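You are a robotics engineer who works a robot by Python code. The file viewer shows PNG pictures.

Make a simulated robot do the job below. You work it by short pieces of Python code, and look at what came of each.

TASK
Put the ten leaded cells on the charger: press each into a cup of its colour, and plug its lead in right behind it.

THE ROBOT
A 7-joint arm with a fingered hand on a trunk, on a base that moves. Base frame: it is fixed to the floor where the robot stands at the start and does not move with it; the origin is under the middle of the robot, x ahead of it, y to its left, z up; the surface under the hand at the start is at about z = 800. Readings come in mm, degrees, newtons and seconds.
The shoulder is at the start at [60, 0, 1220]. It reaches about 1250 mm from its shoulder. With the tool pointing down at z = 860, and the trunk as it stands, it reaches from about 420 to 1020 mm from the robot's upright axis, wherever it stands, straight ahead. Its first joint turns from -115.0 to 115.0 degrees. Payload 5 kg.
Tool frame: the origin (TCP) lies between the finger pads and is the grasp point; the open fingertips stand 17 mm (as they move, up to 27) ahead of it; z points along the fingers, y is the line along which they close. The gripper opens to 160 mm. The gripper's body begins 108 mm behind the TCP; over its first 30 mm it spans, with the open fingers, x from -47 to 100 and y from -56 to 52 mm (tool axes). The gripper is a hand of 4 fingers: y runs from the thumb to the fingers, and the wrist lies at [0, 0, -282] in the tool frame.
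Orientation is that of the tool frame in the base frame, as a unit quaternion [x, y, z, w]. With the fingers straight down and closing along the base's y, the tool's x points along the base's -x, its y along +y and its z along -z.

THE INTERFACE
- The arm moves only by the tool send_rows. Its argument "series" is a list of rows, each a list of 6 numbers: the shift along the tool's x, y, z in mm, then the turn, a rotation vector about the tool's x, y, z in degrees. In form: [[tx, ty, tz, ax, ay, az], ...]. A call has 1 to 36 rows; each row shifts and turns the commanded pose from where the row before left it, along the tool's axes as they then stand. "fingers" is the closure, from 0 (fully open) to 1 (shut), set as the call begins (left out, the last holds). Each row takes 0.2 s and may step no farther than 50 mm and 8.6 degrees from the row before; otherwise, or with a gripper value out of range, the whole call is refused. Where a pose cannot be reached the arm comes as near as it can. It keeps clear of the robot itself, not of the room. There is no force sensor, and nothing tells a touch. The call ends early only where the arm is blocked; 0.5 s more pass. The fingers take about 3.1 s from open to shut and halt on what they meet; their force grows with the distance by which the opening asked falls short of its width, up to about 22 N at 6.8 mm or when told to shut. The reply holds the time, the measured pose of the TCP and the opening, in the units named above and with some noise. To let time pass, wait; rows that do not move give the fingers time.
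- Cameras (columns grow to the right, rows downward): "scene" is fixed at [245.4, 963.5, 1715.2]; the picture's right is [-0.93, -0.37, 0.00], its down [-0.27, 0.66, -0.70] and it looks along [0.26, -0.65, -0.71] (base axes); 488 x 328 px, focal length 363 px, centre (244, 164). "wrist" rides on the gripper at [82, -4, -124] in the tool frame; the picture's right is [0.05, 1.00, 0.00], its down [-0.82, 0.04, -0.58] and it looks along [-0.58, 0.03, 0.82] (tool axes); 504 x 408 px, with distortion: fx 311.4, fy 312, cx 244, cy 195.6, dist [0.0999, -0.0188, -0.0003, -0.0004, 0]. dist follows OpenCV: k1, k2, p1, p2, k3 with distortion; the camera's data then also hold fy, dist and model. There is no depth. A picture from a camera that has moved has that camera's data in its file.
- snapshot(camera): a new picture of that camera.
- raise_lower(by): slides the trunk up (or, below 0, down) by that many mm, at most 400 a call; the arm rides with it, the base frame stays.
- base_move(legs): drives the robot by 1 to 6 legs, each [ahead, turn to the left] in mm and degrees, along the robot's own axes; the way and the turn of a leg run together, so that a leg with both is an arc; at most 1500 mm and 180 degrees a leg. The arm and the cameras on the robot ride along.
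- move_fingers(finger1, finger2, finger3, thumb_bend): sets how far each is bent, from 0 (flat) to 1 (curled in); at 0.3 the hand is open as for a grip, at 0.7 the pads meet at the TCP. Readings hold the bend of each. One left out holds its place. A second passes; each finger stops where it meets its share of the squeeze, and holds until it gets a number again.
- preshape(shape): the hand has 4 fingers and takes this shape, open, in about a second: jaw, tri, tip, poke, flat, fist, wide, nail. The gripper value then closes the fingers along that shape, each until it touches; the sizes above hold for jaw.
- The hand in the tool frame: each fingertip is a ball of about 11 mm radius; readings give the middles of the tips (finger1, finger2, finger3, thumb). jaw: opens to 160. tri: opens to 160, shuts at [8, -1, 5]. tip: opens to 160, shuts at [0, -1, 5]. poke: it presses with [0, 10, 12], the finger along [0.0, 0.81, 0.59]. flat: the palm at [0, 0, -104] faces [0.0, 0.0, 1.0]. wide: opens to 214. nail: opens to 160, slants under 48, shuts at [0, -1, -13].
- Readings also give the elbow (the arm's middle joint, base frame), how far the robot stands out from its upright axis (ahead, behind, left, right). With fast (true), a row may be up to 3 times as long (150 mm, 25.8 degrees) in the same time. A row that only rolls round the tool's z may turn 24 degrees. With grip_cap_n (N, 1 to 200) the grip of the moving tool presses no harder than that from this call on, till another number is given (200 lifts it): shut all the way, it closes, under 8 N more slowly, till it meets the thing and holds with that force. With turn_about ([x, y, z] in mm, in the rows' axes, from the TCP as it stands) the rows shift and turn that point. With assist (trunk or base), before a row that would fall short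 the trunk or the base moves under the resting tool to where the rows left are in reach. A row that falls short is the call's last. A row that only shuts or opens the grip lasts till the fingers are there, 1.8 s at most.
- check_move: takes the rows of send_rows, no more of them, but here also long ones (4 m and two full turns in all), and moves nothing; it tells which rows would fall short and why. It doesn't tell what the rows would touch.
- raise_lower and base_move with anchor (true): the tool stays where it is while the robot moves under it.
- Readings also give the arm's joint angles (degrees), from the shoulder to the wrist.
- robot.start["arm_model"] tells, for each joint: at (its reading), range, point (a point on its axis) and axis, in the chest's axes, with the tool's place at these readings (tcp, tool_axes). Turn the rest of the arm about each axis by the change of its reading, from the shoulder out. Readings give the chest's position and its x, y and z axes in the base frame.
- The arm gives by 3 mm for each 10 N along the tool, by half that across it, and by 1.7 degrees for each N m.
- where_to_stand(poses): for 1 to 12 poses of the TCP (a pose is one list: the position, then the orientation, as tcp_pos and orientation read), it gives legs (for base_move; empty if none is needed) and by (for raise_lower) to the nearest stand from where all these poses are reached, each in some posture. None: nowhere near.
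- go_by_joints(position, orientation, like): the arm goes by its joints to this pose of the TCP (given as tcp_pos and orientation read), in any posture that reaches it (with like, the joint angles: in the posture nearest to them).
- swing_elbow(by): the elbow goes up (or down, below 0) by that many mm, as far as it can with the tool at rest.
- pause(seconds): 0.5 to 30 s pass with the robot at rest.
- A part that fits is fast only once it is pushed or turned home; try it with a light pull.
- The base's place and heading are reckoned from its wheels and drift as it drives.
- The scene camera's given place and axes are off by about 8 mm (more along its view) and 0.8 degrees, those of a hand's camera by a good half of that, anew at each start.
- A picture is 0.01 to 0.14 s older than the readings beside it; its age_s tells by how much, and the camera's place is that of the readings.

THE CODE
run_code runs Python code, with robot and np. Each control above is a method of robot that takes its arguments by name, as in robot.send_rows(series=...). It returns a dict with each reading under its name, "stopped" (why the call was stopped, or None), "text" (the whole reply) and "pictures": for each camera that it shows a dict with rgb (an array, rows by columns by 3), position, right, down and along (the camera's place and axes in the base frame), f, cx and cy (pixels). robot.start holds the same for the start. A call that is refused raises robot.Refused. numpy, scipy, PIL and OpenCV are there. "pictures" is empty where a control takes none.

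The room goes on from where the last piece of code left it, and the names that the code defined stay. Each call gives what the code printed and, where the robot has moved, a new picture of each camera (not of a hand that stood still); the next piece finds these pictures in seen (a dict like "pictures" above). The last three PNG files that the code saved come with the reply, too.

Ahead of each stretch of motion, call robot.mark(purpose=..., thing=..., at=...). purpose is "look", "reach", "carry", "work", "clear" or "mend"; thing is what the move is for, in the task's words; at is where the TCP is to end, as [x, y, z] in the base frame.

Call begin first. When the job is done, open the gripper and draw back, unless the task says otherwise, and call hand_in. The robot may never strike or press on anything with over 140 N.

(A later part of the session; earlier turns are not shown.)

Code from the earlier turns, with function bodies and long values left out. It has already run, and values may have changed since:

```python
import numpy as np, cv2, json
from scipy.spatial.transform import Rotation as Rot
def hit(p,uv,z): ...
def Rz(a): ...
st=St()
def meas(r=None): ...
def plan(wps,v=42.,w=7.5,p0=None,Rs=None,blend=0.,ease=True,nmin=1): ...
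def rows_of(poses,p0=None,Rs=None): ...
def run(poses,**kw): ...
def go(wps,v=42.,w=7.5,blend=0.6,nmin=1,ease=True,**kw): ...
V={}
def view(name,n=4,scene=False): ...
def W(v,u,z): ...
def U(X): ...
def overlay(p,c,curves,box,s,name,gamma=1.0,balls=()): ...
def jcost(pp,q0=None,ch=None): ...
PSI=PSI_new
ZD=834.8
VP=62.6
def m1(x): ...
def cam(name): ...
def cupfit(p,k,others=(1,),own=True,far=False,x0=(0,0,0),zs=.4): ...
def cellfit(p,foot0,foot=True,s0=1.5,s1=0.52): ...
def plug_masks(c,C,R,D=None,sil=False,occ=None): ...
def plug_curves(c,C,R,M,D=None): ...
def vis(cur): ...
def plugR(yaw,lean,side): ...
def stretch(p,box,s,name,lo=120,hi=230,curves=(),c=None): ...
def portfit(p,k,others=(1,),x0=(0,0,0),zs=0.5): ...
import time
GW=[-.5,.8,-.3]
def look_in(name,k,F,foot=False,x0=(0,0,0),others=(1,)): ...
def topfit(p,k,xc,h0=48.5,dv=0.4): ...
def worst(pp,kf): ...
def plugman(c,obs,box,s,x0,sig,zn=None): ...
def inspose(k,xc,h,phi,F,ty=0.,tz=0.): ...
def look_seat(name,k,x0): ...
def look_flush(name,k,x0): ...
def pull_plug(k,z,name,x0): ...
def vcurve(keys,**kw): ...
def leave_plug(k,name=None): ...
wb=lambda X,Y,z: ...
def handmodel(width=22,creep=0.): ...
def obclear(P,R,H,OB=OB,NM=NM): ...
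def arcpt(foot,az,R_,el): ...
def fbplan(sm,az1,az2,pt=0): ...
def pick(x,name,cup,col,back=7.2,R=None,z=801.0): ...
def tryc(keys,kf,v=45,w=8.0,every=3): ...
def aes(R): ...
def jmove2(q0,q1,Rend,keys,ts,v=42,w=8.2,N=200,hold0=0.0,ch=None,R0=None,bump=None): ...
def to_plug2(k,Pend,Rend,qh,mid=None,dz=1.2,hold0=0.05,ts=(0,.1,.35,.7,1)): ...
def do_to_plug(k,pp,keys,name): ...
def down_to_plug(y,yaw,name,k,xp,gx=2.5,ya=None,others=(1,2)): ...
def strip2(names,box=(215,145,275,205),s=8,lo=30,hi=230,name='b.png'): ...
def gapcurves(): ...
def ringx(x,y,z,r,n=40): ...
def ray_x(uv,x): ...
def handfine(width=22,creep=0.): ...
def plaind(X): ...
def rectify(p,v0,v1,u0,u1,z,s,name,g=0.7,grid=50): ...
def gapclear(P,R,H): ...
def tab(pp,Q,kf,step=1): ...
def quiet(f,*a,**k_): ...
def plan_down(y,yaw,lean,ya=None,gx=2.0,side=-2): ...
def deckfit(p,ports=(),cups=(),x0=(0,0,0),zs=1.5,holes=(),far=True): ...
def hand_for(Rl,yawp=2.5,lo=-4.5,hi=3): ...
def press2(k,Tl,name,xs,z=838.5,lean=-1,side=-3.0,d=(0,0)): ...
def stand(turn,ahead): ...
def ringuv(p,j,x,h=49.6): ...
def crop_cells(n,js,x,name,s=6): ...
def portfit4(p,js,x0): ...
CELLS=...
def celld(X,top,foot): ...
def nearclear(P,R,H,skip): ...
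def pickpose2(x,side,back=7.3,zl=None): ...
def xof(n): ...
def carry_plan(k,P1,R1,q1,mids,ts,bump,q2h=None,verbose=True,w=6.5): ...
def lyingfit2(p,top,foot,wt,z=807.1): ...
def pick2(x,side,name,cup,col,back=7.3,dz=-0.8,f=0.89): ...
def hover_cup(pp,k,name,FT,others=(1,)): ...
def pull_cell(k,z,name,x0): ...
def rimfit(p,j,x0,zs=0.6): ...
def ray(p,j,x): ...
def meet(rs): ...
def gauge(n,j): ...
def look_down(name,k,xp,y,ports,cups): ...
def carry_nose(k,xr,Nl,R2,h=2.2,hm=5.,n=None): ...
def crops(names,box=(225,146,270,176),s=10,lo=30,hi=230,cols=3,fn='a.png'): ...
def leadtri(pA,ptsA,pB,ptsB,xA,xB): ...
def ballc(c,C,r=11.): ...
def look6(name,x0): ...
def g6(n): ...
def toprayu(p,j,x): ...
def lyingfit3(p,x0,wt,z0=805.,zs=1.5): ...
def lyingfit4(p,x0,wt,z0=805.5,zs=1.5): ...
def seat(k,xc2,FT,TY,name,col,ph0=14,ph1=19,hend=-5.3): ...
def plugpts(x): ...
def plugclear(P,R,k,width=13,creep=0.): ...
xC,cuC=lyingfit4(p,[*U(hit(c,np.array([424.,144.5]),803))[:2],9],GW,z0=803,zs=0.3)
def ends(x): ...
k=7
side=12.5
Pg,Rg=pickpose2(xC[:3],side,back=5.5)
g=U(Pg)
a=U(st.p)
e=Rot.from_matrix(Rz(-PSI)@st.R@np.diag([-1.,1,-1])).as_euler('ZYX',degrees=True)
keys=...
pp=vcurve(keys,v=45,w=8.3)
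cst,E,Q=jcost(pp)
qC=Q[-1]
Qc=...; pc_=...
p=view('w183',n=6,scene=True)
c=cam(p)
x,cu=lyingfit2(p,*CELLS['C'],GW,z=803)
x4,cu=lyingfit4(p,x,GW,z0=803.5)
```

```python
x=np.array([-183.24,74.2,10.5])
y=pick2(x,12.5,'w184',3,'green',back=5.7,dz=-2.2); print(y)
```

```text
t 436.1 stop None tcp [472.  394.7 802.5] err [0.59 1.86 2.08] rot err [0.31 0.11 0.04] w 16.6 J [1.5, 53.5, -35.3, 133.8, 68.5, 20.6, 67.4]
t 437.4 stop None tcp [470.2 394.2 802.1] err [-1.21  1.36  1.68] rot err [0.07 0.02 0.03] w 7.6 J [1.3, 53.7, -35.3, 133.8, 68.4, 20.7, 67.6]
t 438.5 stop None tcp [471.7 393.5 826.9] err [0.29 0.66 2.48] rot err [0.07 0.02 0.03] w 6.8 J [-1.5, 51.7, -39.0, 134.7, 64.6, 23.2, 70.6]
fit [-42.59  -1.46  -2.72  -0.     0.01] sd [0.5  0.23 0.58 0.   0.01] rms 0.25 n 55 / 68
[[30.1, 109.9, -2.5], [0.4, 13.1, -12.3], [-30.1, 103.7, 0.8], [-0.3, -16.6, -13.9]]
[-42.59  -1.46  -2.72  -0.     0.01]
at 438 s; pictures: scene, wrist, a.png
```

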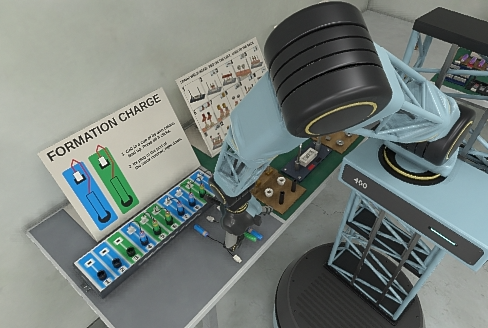

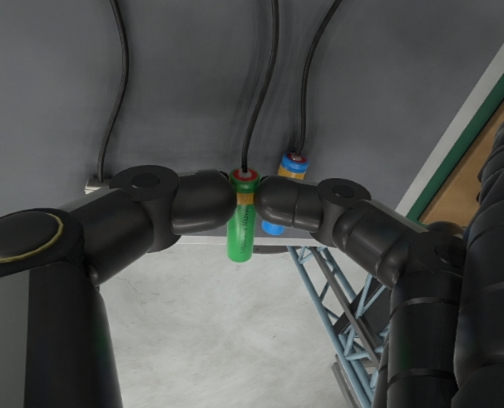

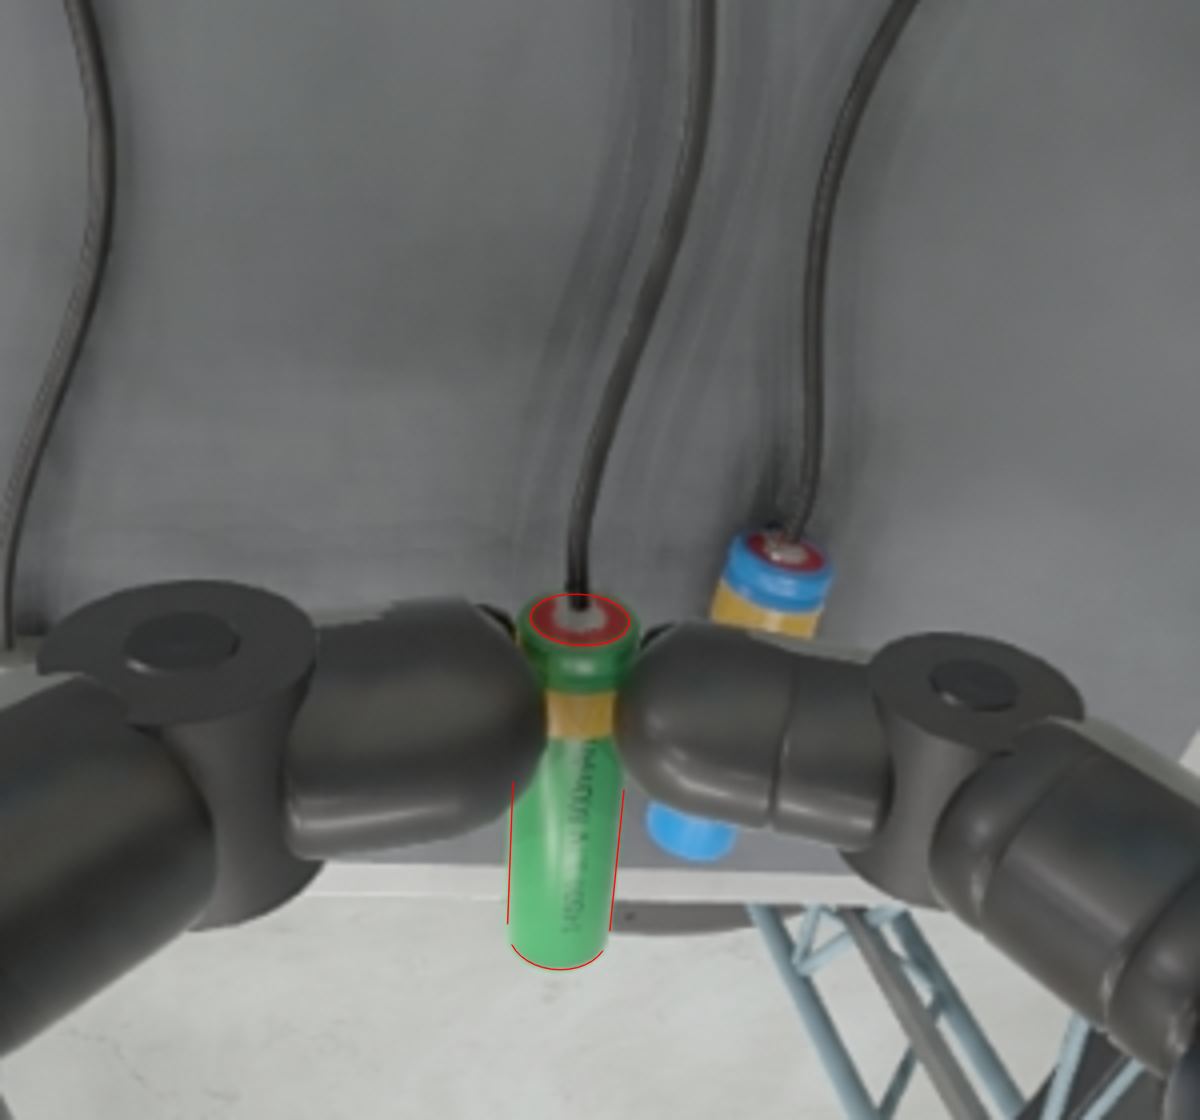

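```python
FT=y[:3].copy(); TY=y[3]; q1=np.array(st.last['joint angles'])
mids=[(-172,76,890),(-150,112,942),(-122,215,964),(-58,312,972)]; ts=[0,.14,.3,.54,.8,1]
for b in ([0,0,0,0,-10,-12,6],[0,0,0,0,-10,-12,10],[0,0,0,0,-14,-12,10],[0,0,0,0,-10,-12,14]):
    pp,Q=carry_plan(k,st.p.copy(),st.R,q1,mids,ts,b,q2h=[-15,78,-38,100,114,-55,74])
pp,Q=carry_plan(k,st.p.copy(),st.R,q1,mids,ts,[0,0,0,0,-10,-12,10],q2h=[-15,78,-38,100,114,-55,74])
tab(pp,Q,6); print(robot.check_move(series=rows_of(pp))['text'])
```

```text
[0, 0, 0, 0, -10, -12, 6] 18 1184 0.0 J4 144.0 step 8.0 end [-12.  75. -33.  97. 111. -63.  71.] sig -58.0 -10.0 at76 -49.0
[0, 0, 0, 0, -10, -12, 10] 18 1226 0.0 J4 144.0 step 9.0 end [-12.  74. -32.  97. 110. -64.  71.] sig -49.0 -9.0 at76 -40.0
[0, 0, 0, 0, -14, -12, 10] 18 1262 0.0 J4 144.0 step 9.0 end [-11.  74. -31.  97. 109. -65.  71.] sig -62.0 -10.0 at76 -49.0
[0, 0, 0, 0, -10, -12, 14] 18 1280 0.0 J4 144.0 step 10.0 end [-11.  74. -31.  97. 109. -65.  71.] sig -34.0 -7.0 at76 -29.0
[0, 0, 0, 0, -10, -12, 10] 18 1226 0.0 J4 144.0 step 9.0 end [-12.  74. -32.  97. 110. -64.  71.] sig -49.0 -9.0 at76 -40.0
0 [-186.   71.  836.] [ -2.  50. -39. 136.  66.  21.  71.] el 2 sig -12 azx 10 33 table
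1 [-180.   73.  863.] [ -5.  46. -40. 139.  69.  15.  70.] el 8 sig -11 azx 8 61 table
2 [-173.   76.  887.] [ -7.  42. -40. 141.  72.   9.  70.] el 14 sig -10 azx 7 85 table
3 [-165.   82.  909.] [ -7.  38. -38. 143.  75.   1.  69.] el 20 sig -9 azx 7 107 table
4 [-158.   96.  929.] [ -6.  35. -34. 144.  76.  -8.  71.] el 26 sig -9 azx 7 124 leads
5 [-150.  112.  942.] [ -8.  35. -32. 144.  75. -15.  73.] el 32 sig -10 azx 8 126 leads
6 [-144.  129.  949.] [-11.  37. -31. 143.  76. -21.  75.] el 38 sig -12 azx 11 128 leads
7 [-139.  150.  954.] [-14.  39. -31. 141.  77. -26.  76.] el 43 sig -14 azx 15 131 leads
8 [-134.  173.  958.] [-16.  42. -31. 139.  78. -31.  77.] el 49 sig -18 azx 19 132 leads
9 [-129.  197.  962.] [-19.  46. -31. 137.  80. -36.  78.] el 54 sig -22 azx 24 129 leads
10 [-120.  220.  965.] [-20.  50. -31. 134.  82. -40.  78.] el 60 sig -26 azx 29 122 leads
11 [-108.  246.  967.] [-21.  54. -31. 130.  84. -44.  78.] el 65 sig -32 azx 34 113 leads
12 [-93. 275. 970.] [-22.  58. -32. 125.  88. -48.  78.] el 71 sig -36 azx 37 101 leads
13 [-75. 300. 971.] [-21.  62. -33. 119.  92. -51.  77.] el 76 sig -40 azx 38 87 leads
14 [-54. 313. 972.] [-19.  65. -33. 113.  97. -55.  75.] el 81 sig -43 azx 38 72 leads
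15 [-32. 320. 962.] [-16.  69. -33. 107. 102. -58.  74.] el 85 sig -49 azx 39 51 leads
16 [ -9. 321. 943.] [-13.  73. -32. 100. 108. -62.  72.] el 89 sig -58 azx 43 25 leads
17 [  0. 320. 935.] [-12.  74. -32.  97. 110. -64.  71.] el 90 sig -27 azx 10 14 leads
every row is in reach
fingertips at the last pose, as now bent (base frame): [[662.0, 486.0, 968.0], [711.0, 570.0, 938.0], [669.0, 488.0, 908.0], [726.0, 596.0, 938.0]]
at 438 s; pictures: scene, wrist
```

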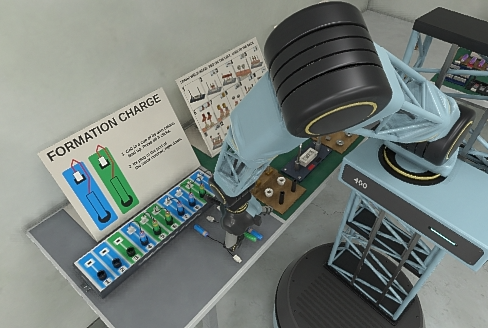

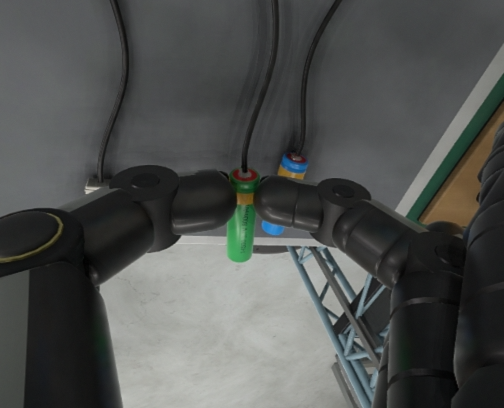

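```python
pp,Q=carry_plan(k,st.p.copy(),st.R,q1,mids,ts,[0,0,0,0,-10,-12,9],q2h=[-15,78,-38,100,114,-55,74])
assert 'every row is in reach' in robot.check_move(series=rows_of(pp))['text']
def hover_cup(pp,k,name,FT,others=(1,)):
    run(pp); time.sleep(0.6)
    p=view(name,n=6,scene=True); c=cam(p)
    xc,cu=cupfit(p,k,others=others,far=True,zs=1.5,x0=(-1.5,3.5,-2.8)); y,ce=cellfit(p,FT,foot=True)
    overlay(p,c,cu+ce,(100,60,400,400),3,'a.png',0.7); print(y); return xc,y
xc,y=hover_cup(pp,k,'w185',FT)
```

```text
[0, 0, 0, 0, -10, -12, 9] 18 1214 0.0 J4 144.0 step 9.0 end [-12.  74. -32.  97. 110. -64.  71.] sig -51.0 -9.0 at76 -42.0
t 442.5 stop None tcp [728.8 574.  938.3] err [0.8  1.83 3.3 ] rot err [ 0.45  0.02 -0.08] w 6.0 J [-13.1, 74.7, -33.4, 97.6, 110.9, -62.1, 70.5]
fit [-0.62  2.13 -4.52] sd [0.19 0.05 0.29] rms 0.3 n 106 / 112
fit [-41.41  -1.61  -3.95   0.     0.01] sd [0.51 0.16 0.6  0.   0.01] rms 0.39 n 49 / 68
[-41.41  -1.61  -3.95   0.     0.01]
at 443 s; pictures: scene, wrist, a.png
```

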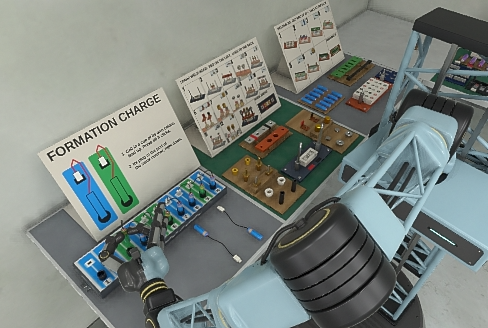

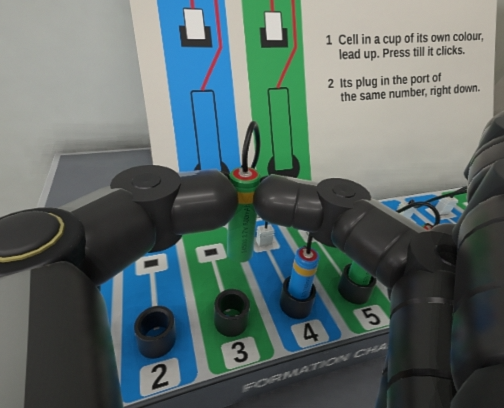

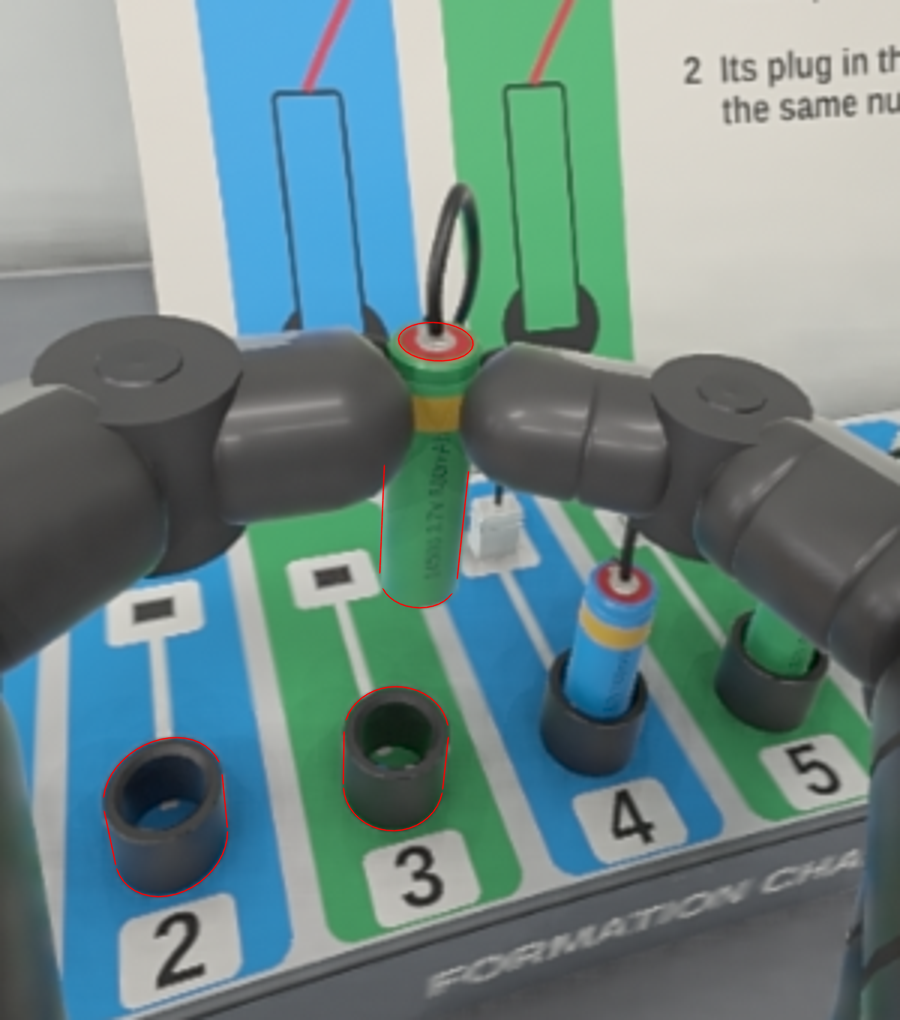

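```python
FT=np.array([-42.7,-1.55,-2.6]); TY=float(y[3]); xc=np.array([-0.9,2.6,-4.0])
go([inspose(k,xc,36,14,FT,TY)+(14,),inspose(k,xc,21,14,FT,TY)+(9,)],w=5); time.sleep(0.4)
xc2,y=look_in('w186',k,FT,x0=xc); print(y,st.last['fingertips'])
def spare(h,ph,tip):
    P,R=inspose(k,np.zeros(3),h,ph,FT,TY); X=U(P+R@np.array(tip))[None]
    d=[]
    for j in range(k):
        rad=np.hypot(X[0,0],X[0,1]-46*j); z=X[0,2]-ZD
        d.append(np.hypot(max(rad-10.8,0),max(z-17.8,0))-11); d.append(np.hypot(max(rad-7.1,0),max(z-49.5,0))-11)
    return round(min(d),1)
for h in (20,13,9,5,0): print(h,[(ph,spare(h,ph,st.last['fingertips'][2]),spare(h,ph,[-30,95,4])) for ph in (13,14,15,16,17,19)])
```

```text
t 444.5 stop None tcp [729.8 576.4 897.3] err [-0.21  2.18  2.8 ] rot err [0.24 0.16 0.2 ] w 6.0 J [-13.1, 78.7, -32.8, 96.3, 108.9, -61.0, 74.4]
fit [ 0.3   2.33 -3.96] sd [0.21 0.05 0.27] rms 0.41 n 88 / 92
fit [-41.92  -1.55  -2.71   0.     0.  ] sd [0.41 0.19 0.58 0.   0.01] rms 0.52 n 44 / 54
foot rel deck [-1.31  0.3  21.74] with F [-1.2   0.27 20.96]
[-41.92  -1.55  -2.71   0.     0.  ] [[29.4, 105.7, -0.4], [0.4, 13.1, -12.3], [-29.9, 107.2, -0.9], [-0.3, -16.6, -13.9]]
20 [(13, np.float64(8.8), np.float64(-2.4)), (14, np.float64(10.2), np.float64(-0.8)), (15, np.float64(11.6), np.float64(0.7)), (16, np.float64(13.1), np.float64(2.3)), (17, np.float64(14.5), np.float64(3.9)), (19, np.float64(17.5), np.float64(7.1))]
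13 [(13, np.float64(7.1), np.float64(-2.4)), (14, np.float64(8.4), np.float64(-0.8)), (15, np.float64(9.7), np.float64(0.5)), (16, np.float64(11.0), np.float64(1.6)), (17, np.float64(12.4), np.float64(2.9)), (19, np.float64(15.2), np.float64(5.6))]
9 [(13, np.float64(5.7), np.float64(-4.6)), (14, np.float64(7.0), np.float64(-3.3)), (15, np.float64(8.4), np.float64(-2.0)), (16, np.float64(9.8), np.float64(-0.5)), (17, np.float64(11.3), np.float64(1.0)), (19, np.float64(14.2), np.float64(4.0))]
5 [(13, np.float64(5.1), np.float64(-6.1)), (14, np.float64(6.5), np.float64(-4.5)), (15, np.float64(7.9), np.float64(-3.0)), (16, np.float64(9.4), np.float64(-1.4)), (17, np.float64(10.8), np.float64(0.2)), (19, np.float64(13.8), np.float64(3.4))]
0 [(13, np.float64(5.1), np.float64(-6.1)), (14, np.float64(6.5), np.float64(-4.5)), (15, np.float64(7.9), np.float64(-3.0)), (16, np.float64(9.4), np.float64(-1.4)), (17, np.float64(10.8), np.float64(0.2)), (19, np.float64(13.8), np.float64(3.4))]
at 445 s; pictures: scene, wrist, a.png
```

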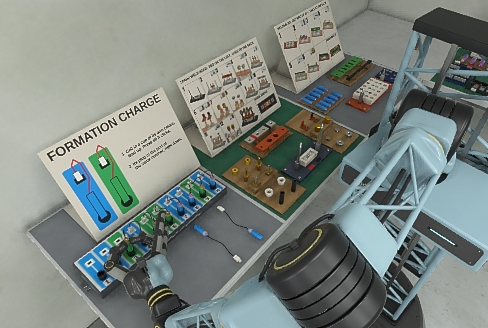

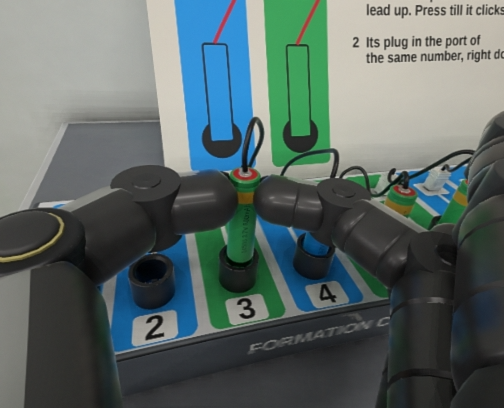

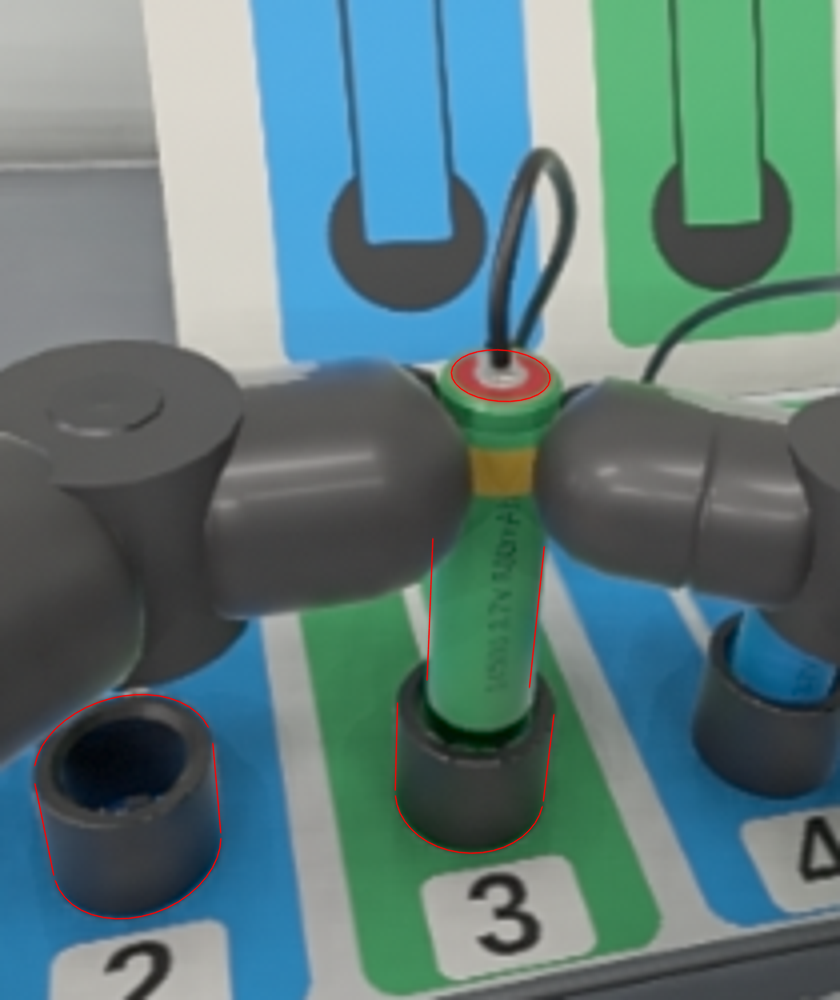

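```python
def seat2(k,xc2,FT,TY,name,col,ph0=13,ph1=19,hend=-5.3,emax=5.6):
    run([inspose(k,xc2,h,ph,FT,TY) for h,ph in ((19.7,ph0),(17.3,ph0-.5),(13.5,ph0-1),(9.3,ph0-1),(6,ph0-1))])
    e0=meas()[0][2]-st.p[2]; assert e0<emax,e0
    Pe,Re=inspose(k,xc2,hend,ph1,FT,TY)
    robot.mark(purpose='work',thing='press the %s cell into cup %d'%(col,10-k),at=[float(v) for v in Pe])
    a_=[inspose(k,xc2,h,ph,FT,TY) for h,ph in ((5.8,ph0+2.5),(5.4,ph1),(5,ph1))]
    run(a_+plan([(Pe,Re)],v=2.7,ease=False,p0=a_[-1][0],Rs=a_[-1][1]),fingers=1.0,grip_cap_n=25); time.sleep(0.4)
    xs=look_seat(name,k,xc2+[0,0,-4]); print(U(st.p),gauge(name,0)); return xs
FT=np.array([-42.4,-1.55,-2.5]); TY=0.004; xc2=np.array([0.05,2.3,-4.0])
xs=seat2(k,xc2,FT,TY,'w187','green'); print(xs)
```

```text
t 445.8 stop None tcp [730.4 576.  881.5] err [-0.45  2.21  2.29] rot err [ 0.01 -0.09 -0.05] w 6.0 J [-13.2, 80.2, -32.7, 96.5, 107.3, -60.0, 76.4]
t 447.5 stop None tcp [731.  575.1 875.6] err [0.46 1.47 7.69] rot err [0.14 0.08 0.25] w 3.5 J [-10.1, 80.9, -30.3, 90.4, 113.8, -65.4, 70.0]
fit [-0.02  2.22 -8.09] sd [0.61 0.25 0.74] rms 0.49 n 35 / 36
fit [ 0.05 -0.36 49.62] sd [0.38 0.17 0.26] rms 0.23 n 32 / 32
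fit [ 0.23 -0.59 49.37] sd [0.46 0.39 0.31] rms 0.26 n 32 / 32
top vs neighbour 0.25574682488748124 [[29.5, 95.0, 4.1], [-0.2, 13.3, -10.7], [-30.2, 102.4, 1.9], [-0.3, -15.7, -14.2]]
[  1.96 322.18 867.91] (np.float64(201.54), np.float64(270.99), np.float64(69.45))
[-0.02  2.22 -8.09]
at 448 s; pictures: scene, wrist, a.png
```

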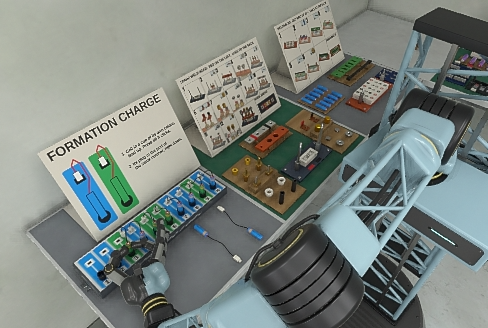

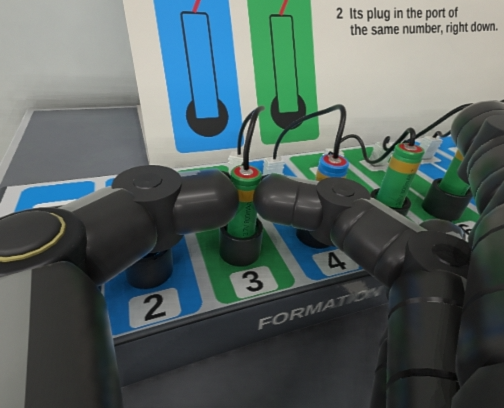

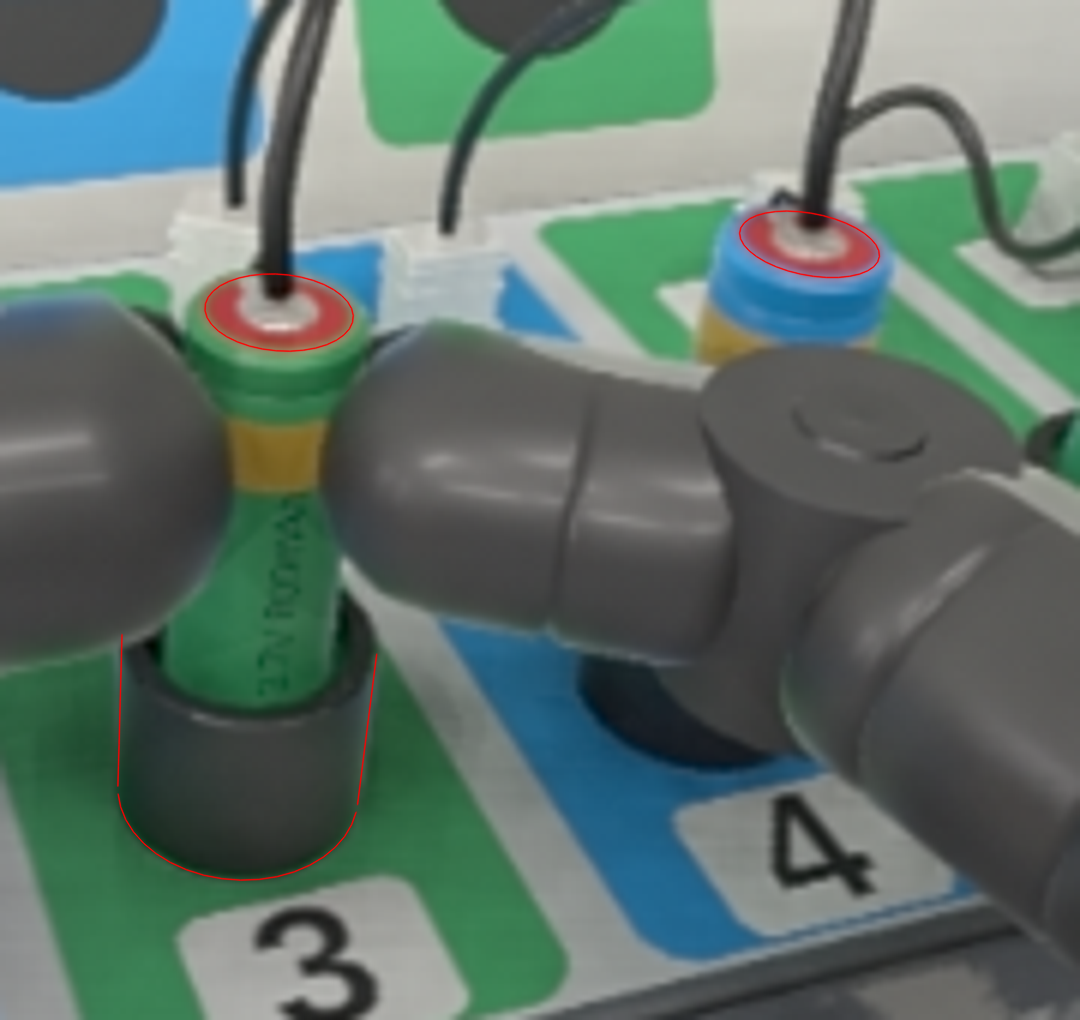

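```python
xs2=pull_cell(k,872.9,'w188',xc2+[0,0,0.5]); print(xs2,gauge('w187',0),gauge('w188',0))
strip2(['w187','w188'],box=(215,140,346,280),s=5,lo=0,hi=220) 
```

```text
t 448.1 stop None tcp [731.  575.1 875.7] err [0.46 1.47 2.8 ] rot err [ 0.14 -0.18 -0.  ] w 3.5 J [-10.1, 80.6, -30.2, 90.7, 113.7, -65.2, 70.0]
fit [ 0.37  2.1  -3.53] sd [0.62 0.25 0.76] rms 0.48 n 35 / 36
fit [ 0.04 -0.37 49.69] sd [0.38 0.17 0.26] rms 0.28 n 32 / 32
fit [ 0.1  -0.76 49.49] sd [0.39 0.34 0.27] rms 0.21 n 32 / 32
top vs neighbour 0.19458222131756742 [[29.8, 94.0, 4.0], [-0.2, 13.3, -10.7], [-30.2, 102.4, 1.9], [-0.3, -15.7, -14.2]]
hand rose 0.10000000000002274
[ 0.37  2.1  -3.53] (np.float64(201.54), np.float64(270.99), np.float64(69.45)) (np.float64(201.67), np.float64(270.96), np.float64(69.29))
at 448 s; pictures: scene, wrist, a.png, b.png
```

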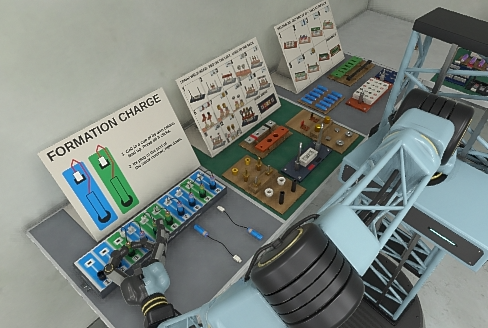

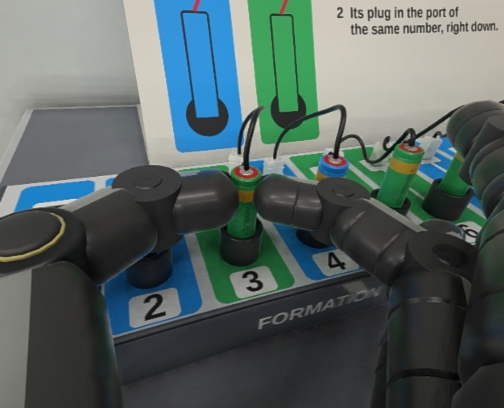

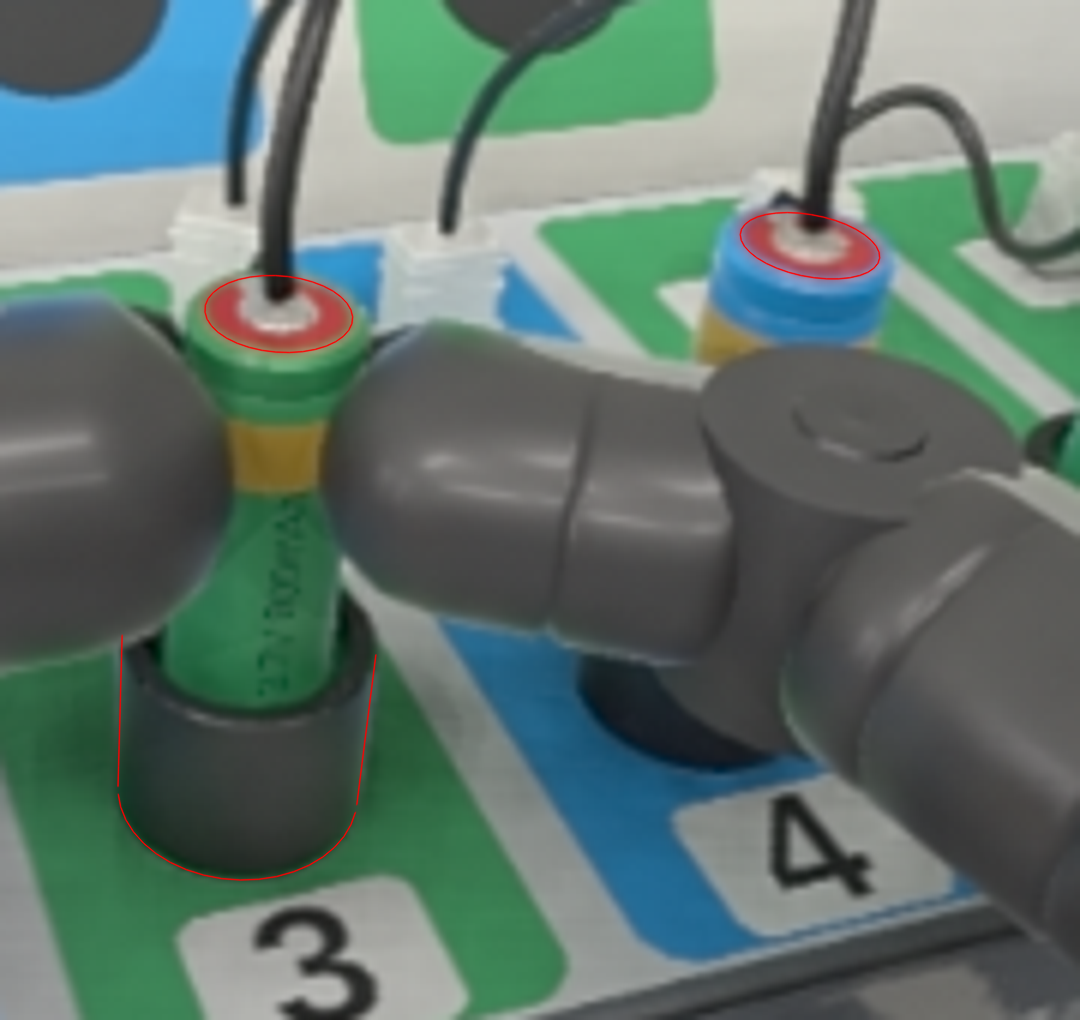

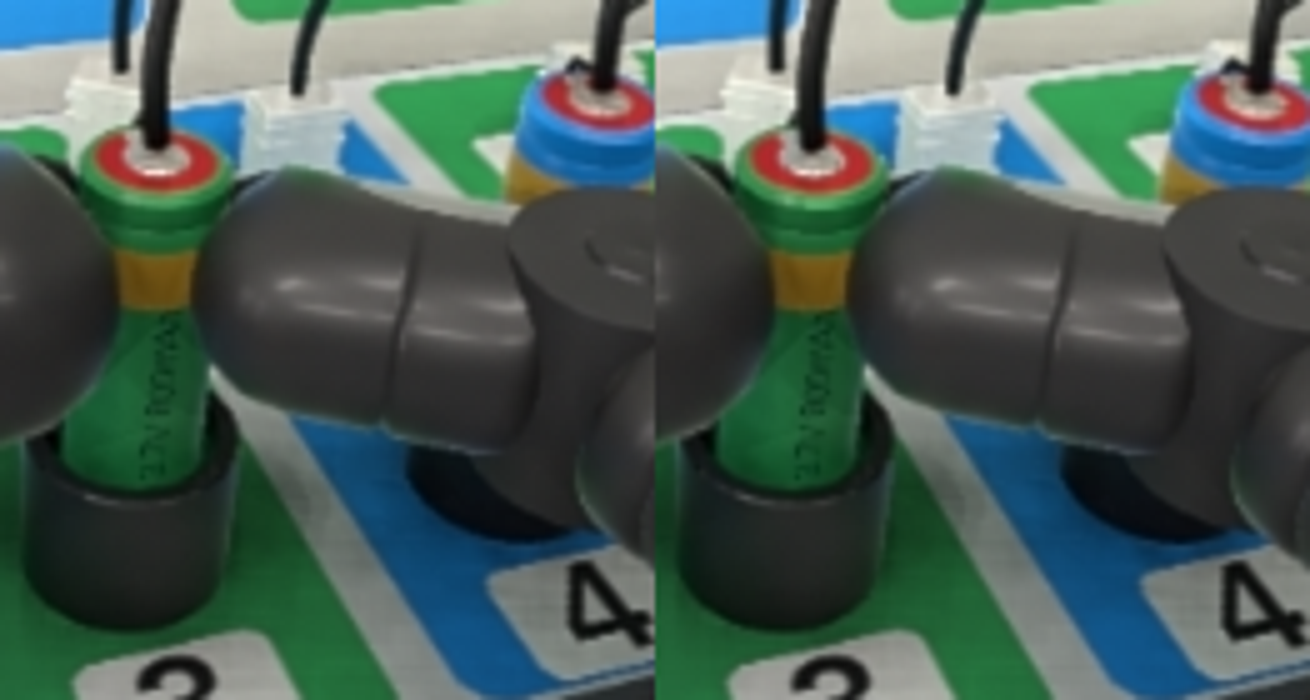

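```python
p=V['w188']; c=cam(p)
pl=U(hit(c,(238.9,153.7),858.5+xs2[2]))-xs2; print(pl-[VP,46*k,0])
pp,Q,keys=to_plug2(k,W(pl[0]-1,pl[1]+3,932),plugR(-3,0,-2),[25,48,-25,90,25,40,-66],dz=0.0)
assert 'every row is in reach' in robot.check_move(series=rows_of(pp))['text']
robot.mark(purpose='clear',thing='cell in cup %d'%(10-k),at=[float(x) for x in keys[1]])
run([(keys[0],st.R)]*5,fingers=0.86,grip_cap_n=5); assert st.last['width']>19
xs4=look_seat('w189',k,xs2); a_=quiet(topfit,V['w189'],k,xs4)[0]; b_=quiet(topfit,V['w189'],k-1,xs4)[0]; assert a_[2]-b_[2]<0.8
robot.mark(purpose='reach',thing='plug of the cell in cup %d'%(10-k),at=[float(x) for x in W(U(keys[-1])[0],U(keys[-1])[1],853)])
run(pp); time.sleep(0.5)
p=view('w190',n=8,scene=True); c=cam(p)
xp,cu=portfit(p,k,(1,2),x0=(-1.5,2.6,-3),zs=1.5)
box=(216,100,260,144); stretch(p,box,22,'b.png',80,245)
```

```text
[  0.75 -19.99 858.5 ]
27 1925 0.0 [ 26.  50. -22.  90.  27.  44. -64.] [ 34.  48. -10.  90.  14.  42. -55.] {'sign': (85, 18), 'b2': (374, 25), 'b3': (884, 0), 'leads': (16, 25), 'cups': (26, 0), 'deck': (39, 0), 'table': (45, 0), 'posts': (463, 1)}
t 450.3 stop None tcp [731.  575.3 875.5] err [0.46 1.67 2.6 ] rot err [ 0.06 -0.15 -0.08] w 22.5 J [-10.2, 80.7, -30.2, 90.7, 113.7, -65.2, 70.1]
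fit [ 0.53  1.98 -3.51] sd [0.6  0.24 0.73] rms 0.46 n 36 / 36
fit [ 0.01 -0.15 49.87] sd [0.38 0.17 0.25] rms 0.17 n 31 / 32
fit [ 0.05 -0.9  49.5 ] sd [0.38 0.33 0.26] rms 0.17 n 32 / 32
top vs neighbour 0.37306675958271995 [[30.0, 124.7, -15.3], [-0.5, 22.3, -12.0], [-29.8, 124.0, -15.4], [-0.7, -24.1, -13.5]]
t 456.2 stop None tcp [783.5 540.6 933.7] err [0.89 2.04 1.7 ] rot err [ 0.18  0.22 -0.11] w 22.3 J [33.7, 47.6, -10.5, 90.3, 13.8, 42.2, -55.1]
fit [-2.01  2.05 -2.06] sd [0.21 0.25 0.55] rms 0.37 n 78 / 80
at 456 s; pictures: scene, wrist, a.png, b.png
```

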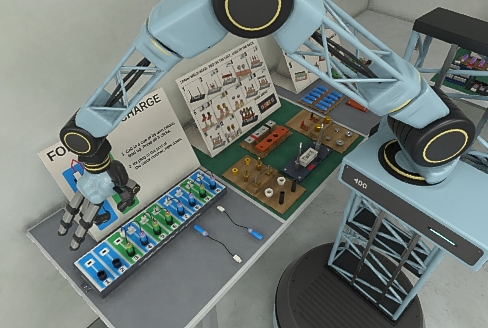

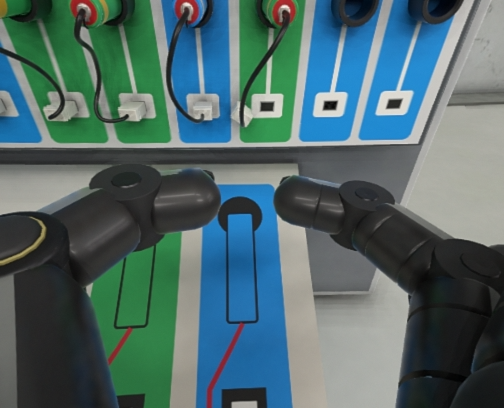

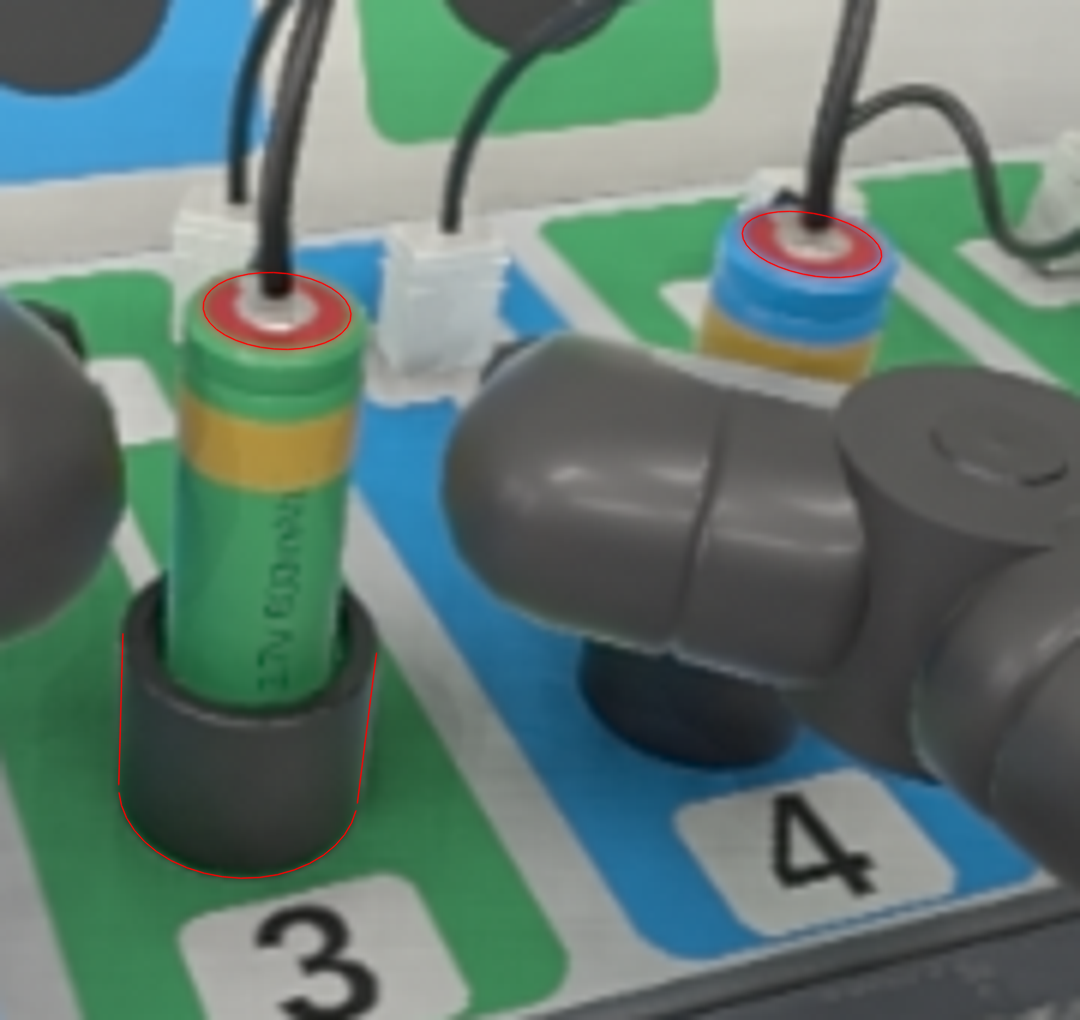

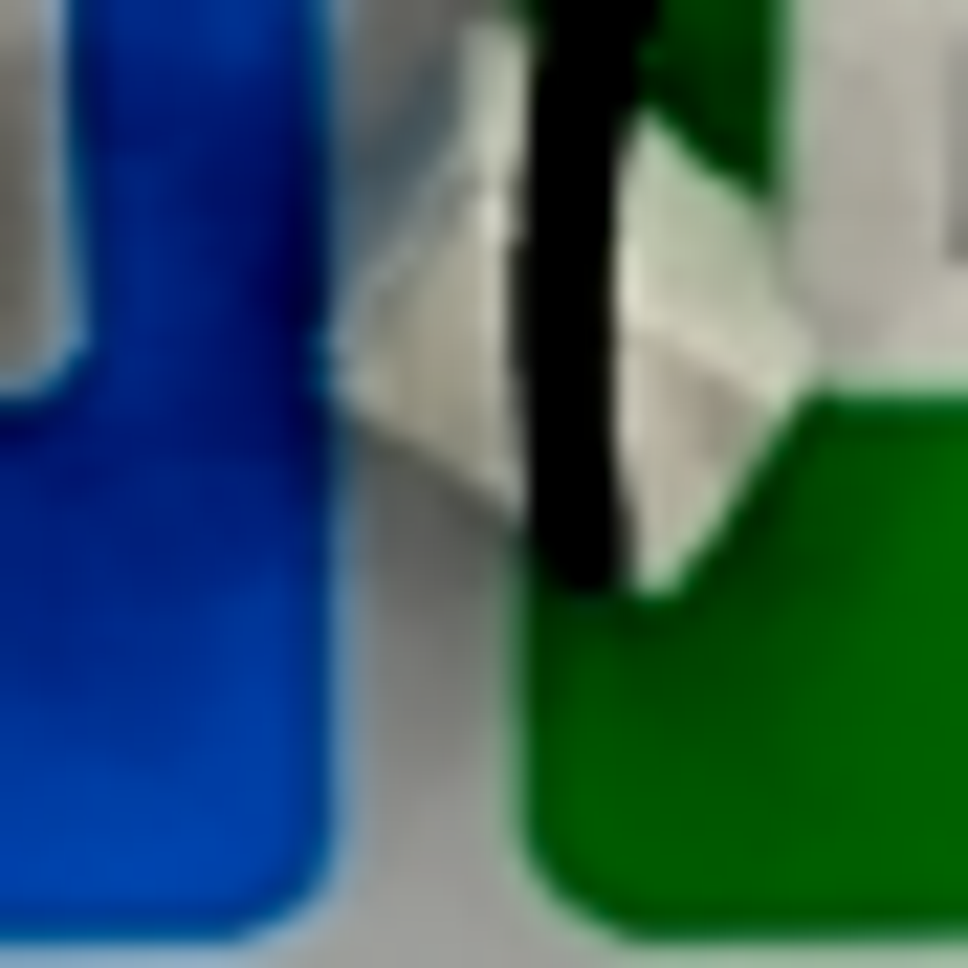

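```python
box=(220,92,262,134); stretch(p,box,22,'a.png',80,245)
print(toprayu(p,7,xp))
stretch(V['w189'],(220,135,265,180),20,'b.png',100,245)
```

```text
(array([-16.32, -26.33, 221.48]), array([ 0.1 ,  0.15, -0.98]))
at 456 s; pictures: a.png, b.png
```

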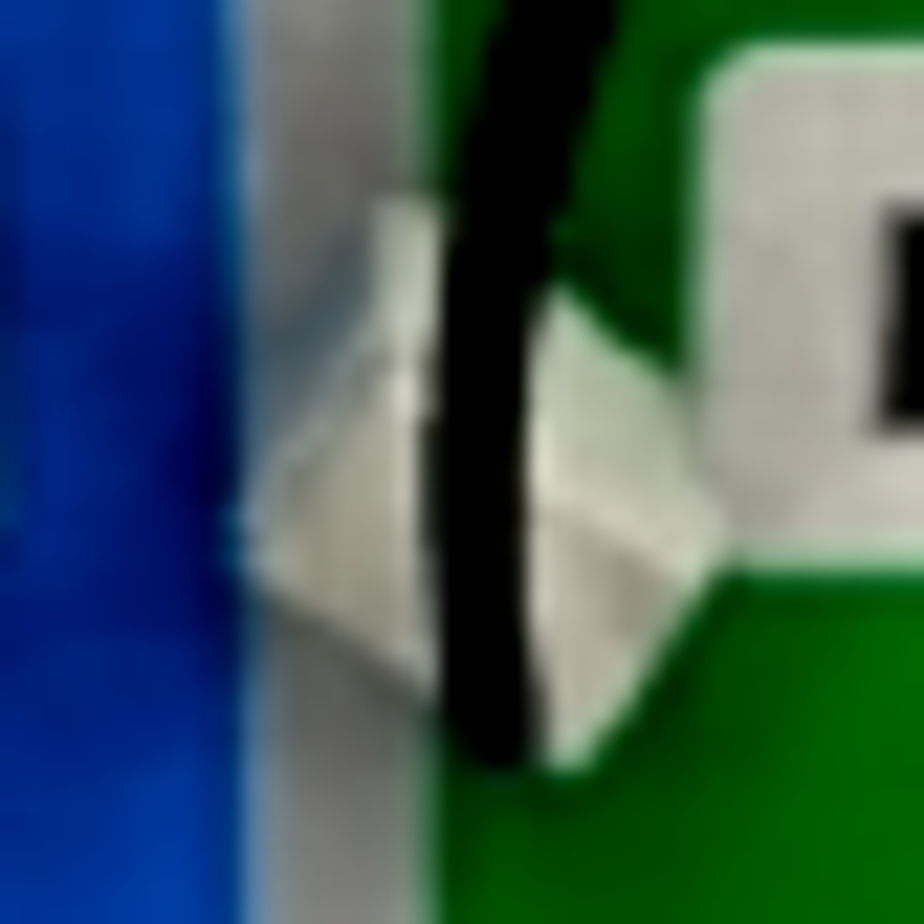

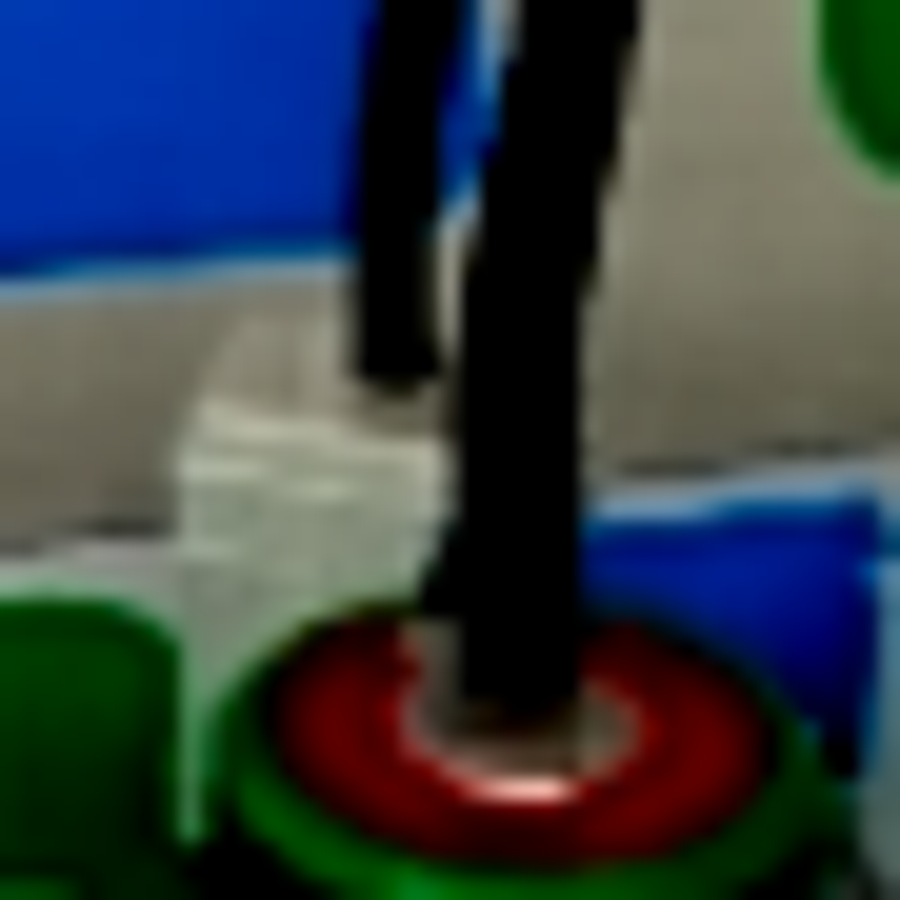

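```python
y=plugman(c,{'tfL':(395,385),'tfR':(700,595),'tbR':(572,785),'tbL':(255,575),'shL':(385,195),'shR':(695,405)},box[:2],22,[61,46*k-18,855.5,-36,0,0],[5,5,2,10,12,10],zn=(ZD+xp[2],0.4))
Cq,Rq=W(*y[:3]),plugR(*y[3:]); pc=vis(plug_curves(c,Cq,Rq,plug_masks(c,Cq,Rq)))
stretch(p,box,22,'b.png',60,250,curves=pc,c=c)
print('nose rel port',U(plugpts(y)['nc'])-xp-[VP,46*k,ZD],'top',y[:3]-xp-[VP,46*k,ZD])
c3=cam(V['w189']); y3_=np.r_[y[:3]-xp+xs4,y[3:]]; Cq3=W(*y3_[:3])
stretch(V['w189'],(220,135,265,180),20,'a.png',60,250,curves=vis(plug_curves(c3,Cq3,Rq,plug_masks(c3,Cq3,Rq))),c=c3)
for yaw,lean,sd in ((-33,0,-2.5),(-30,-2,-2.5),(-27,-2,-2)):
    pa,pb=plan_down(y,yaw,lean,ya=yaw+8,side=sd,gx=2.0)
    P,R=pb[-1]; P=P+R[:,2]*3
    cst,E,Q=jcost(pa+pb)
    print(yaw,lean,sd,len(pa),round(cst),np.round(Q[-1]),plugclear(P,R,k,13,0),plugclear(P,R,k,4,1),plugclear(*pa[-1],k,22,0))
```

```text
[ 60.19 305.33 856.29 -34.53  -0.01  -1.75] [-1.2 -0.9  1.7  0.8  0.6  0.7 -0.7 -0.1 -0.2 -0.5 -0.2  0.1 -0.4 -0.2  0.3  0.4  0.1 -0.  -0.2]
nose rel port [  0.02 -18.13  -0.15] top [ -0.4  -18.72  23.54]
-33 0 -2.5 7 108 [ 30.  55. -16.  90.  24.  36. -32.] {'deck': 20.9, 'plugs': 5.2, 'cells': 14.9, 'cups': 25.3, 'arcs': 49.4, 'sign': 19.6} {'deck': 8.4, 'plugs': 6.2, 'cells': 16.7, 'cups': 27.2, 'arcs': 49.4, 'sign': 5.1} {'deck': 37.7, 'plugs': 21.0, 'cells': 26.4, 'cups': 39.1, 'arcs': 66.3, 'sign': 40.1}
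-30 -2 -2.5 6 116 [ 28.  55. -17.  91.  22.  35. -33.] {'deck': 21.0, 'plugs': 5.0, 'cells': 15.7, 'cups': 26.4, 'arcs': 48.2, 'sign': 26.7} {'deck': 7.5, 'plugs': 6.1, 'cells': 17.5, 'cups': 28.2, 'arcs': 48.2, 'sign': 10.3} {'deck': 37.8, 'plugs': 21.0, 'cells': 27.5, 'cups': 40.0, 'arcs': 65.2, 'sign': 47.6}
-27 -2 -2 6 96 [ 29.  55. -16.  90.  21.  35. -35.] {'deck': 20.9, 'plugs': 4.9, 'cells': 18.2, 'cups': 28.2, 'arcs': 48.6, 'sign': 32.1} {'deck': 6.6, 'plugs': 6.1, 'cells': 19.7, 'cups': 29.8, 'arcs': 48.6, 'sign': 15.0} {'deck': 38.0, 'plugs': 21.1, 'cells': 30.1, 'cups': 41.9, 'arcs': 65.6, 'sign': 53.0}
at 456 s; pictures: b.png, a.png
```

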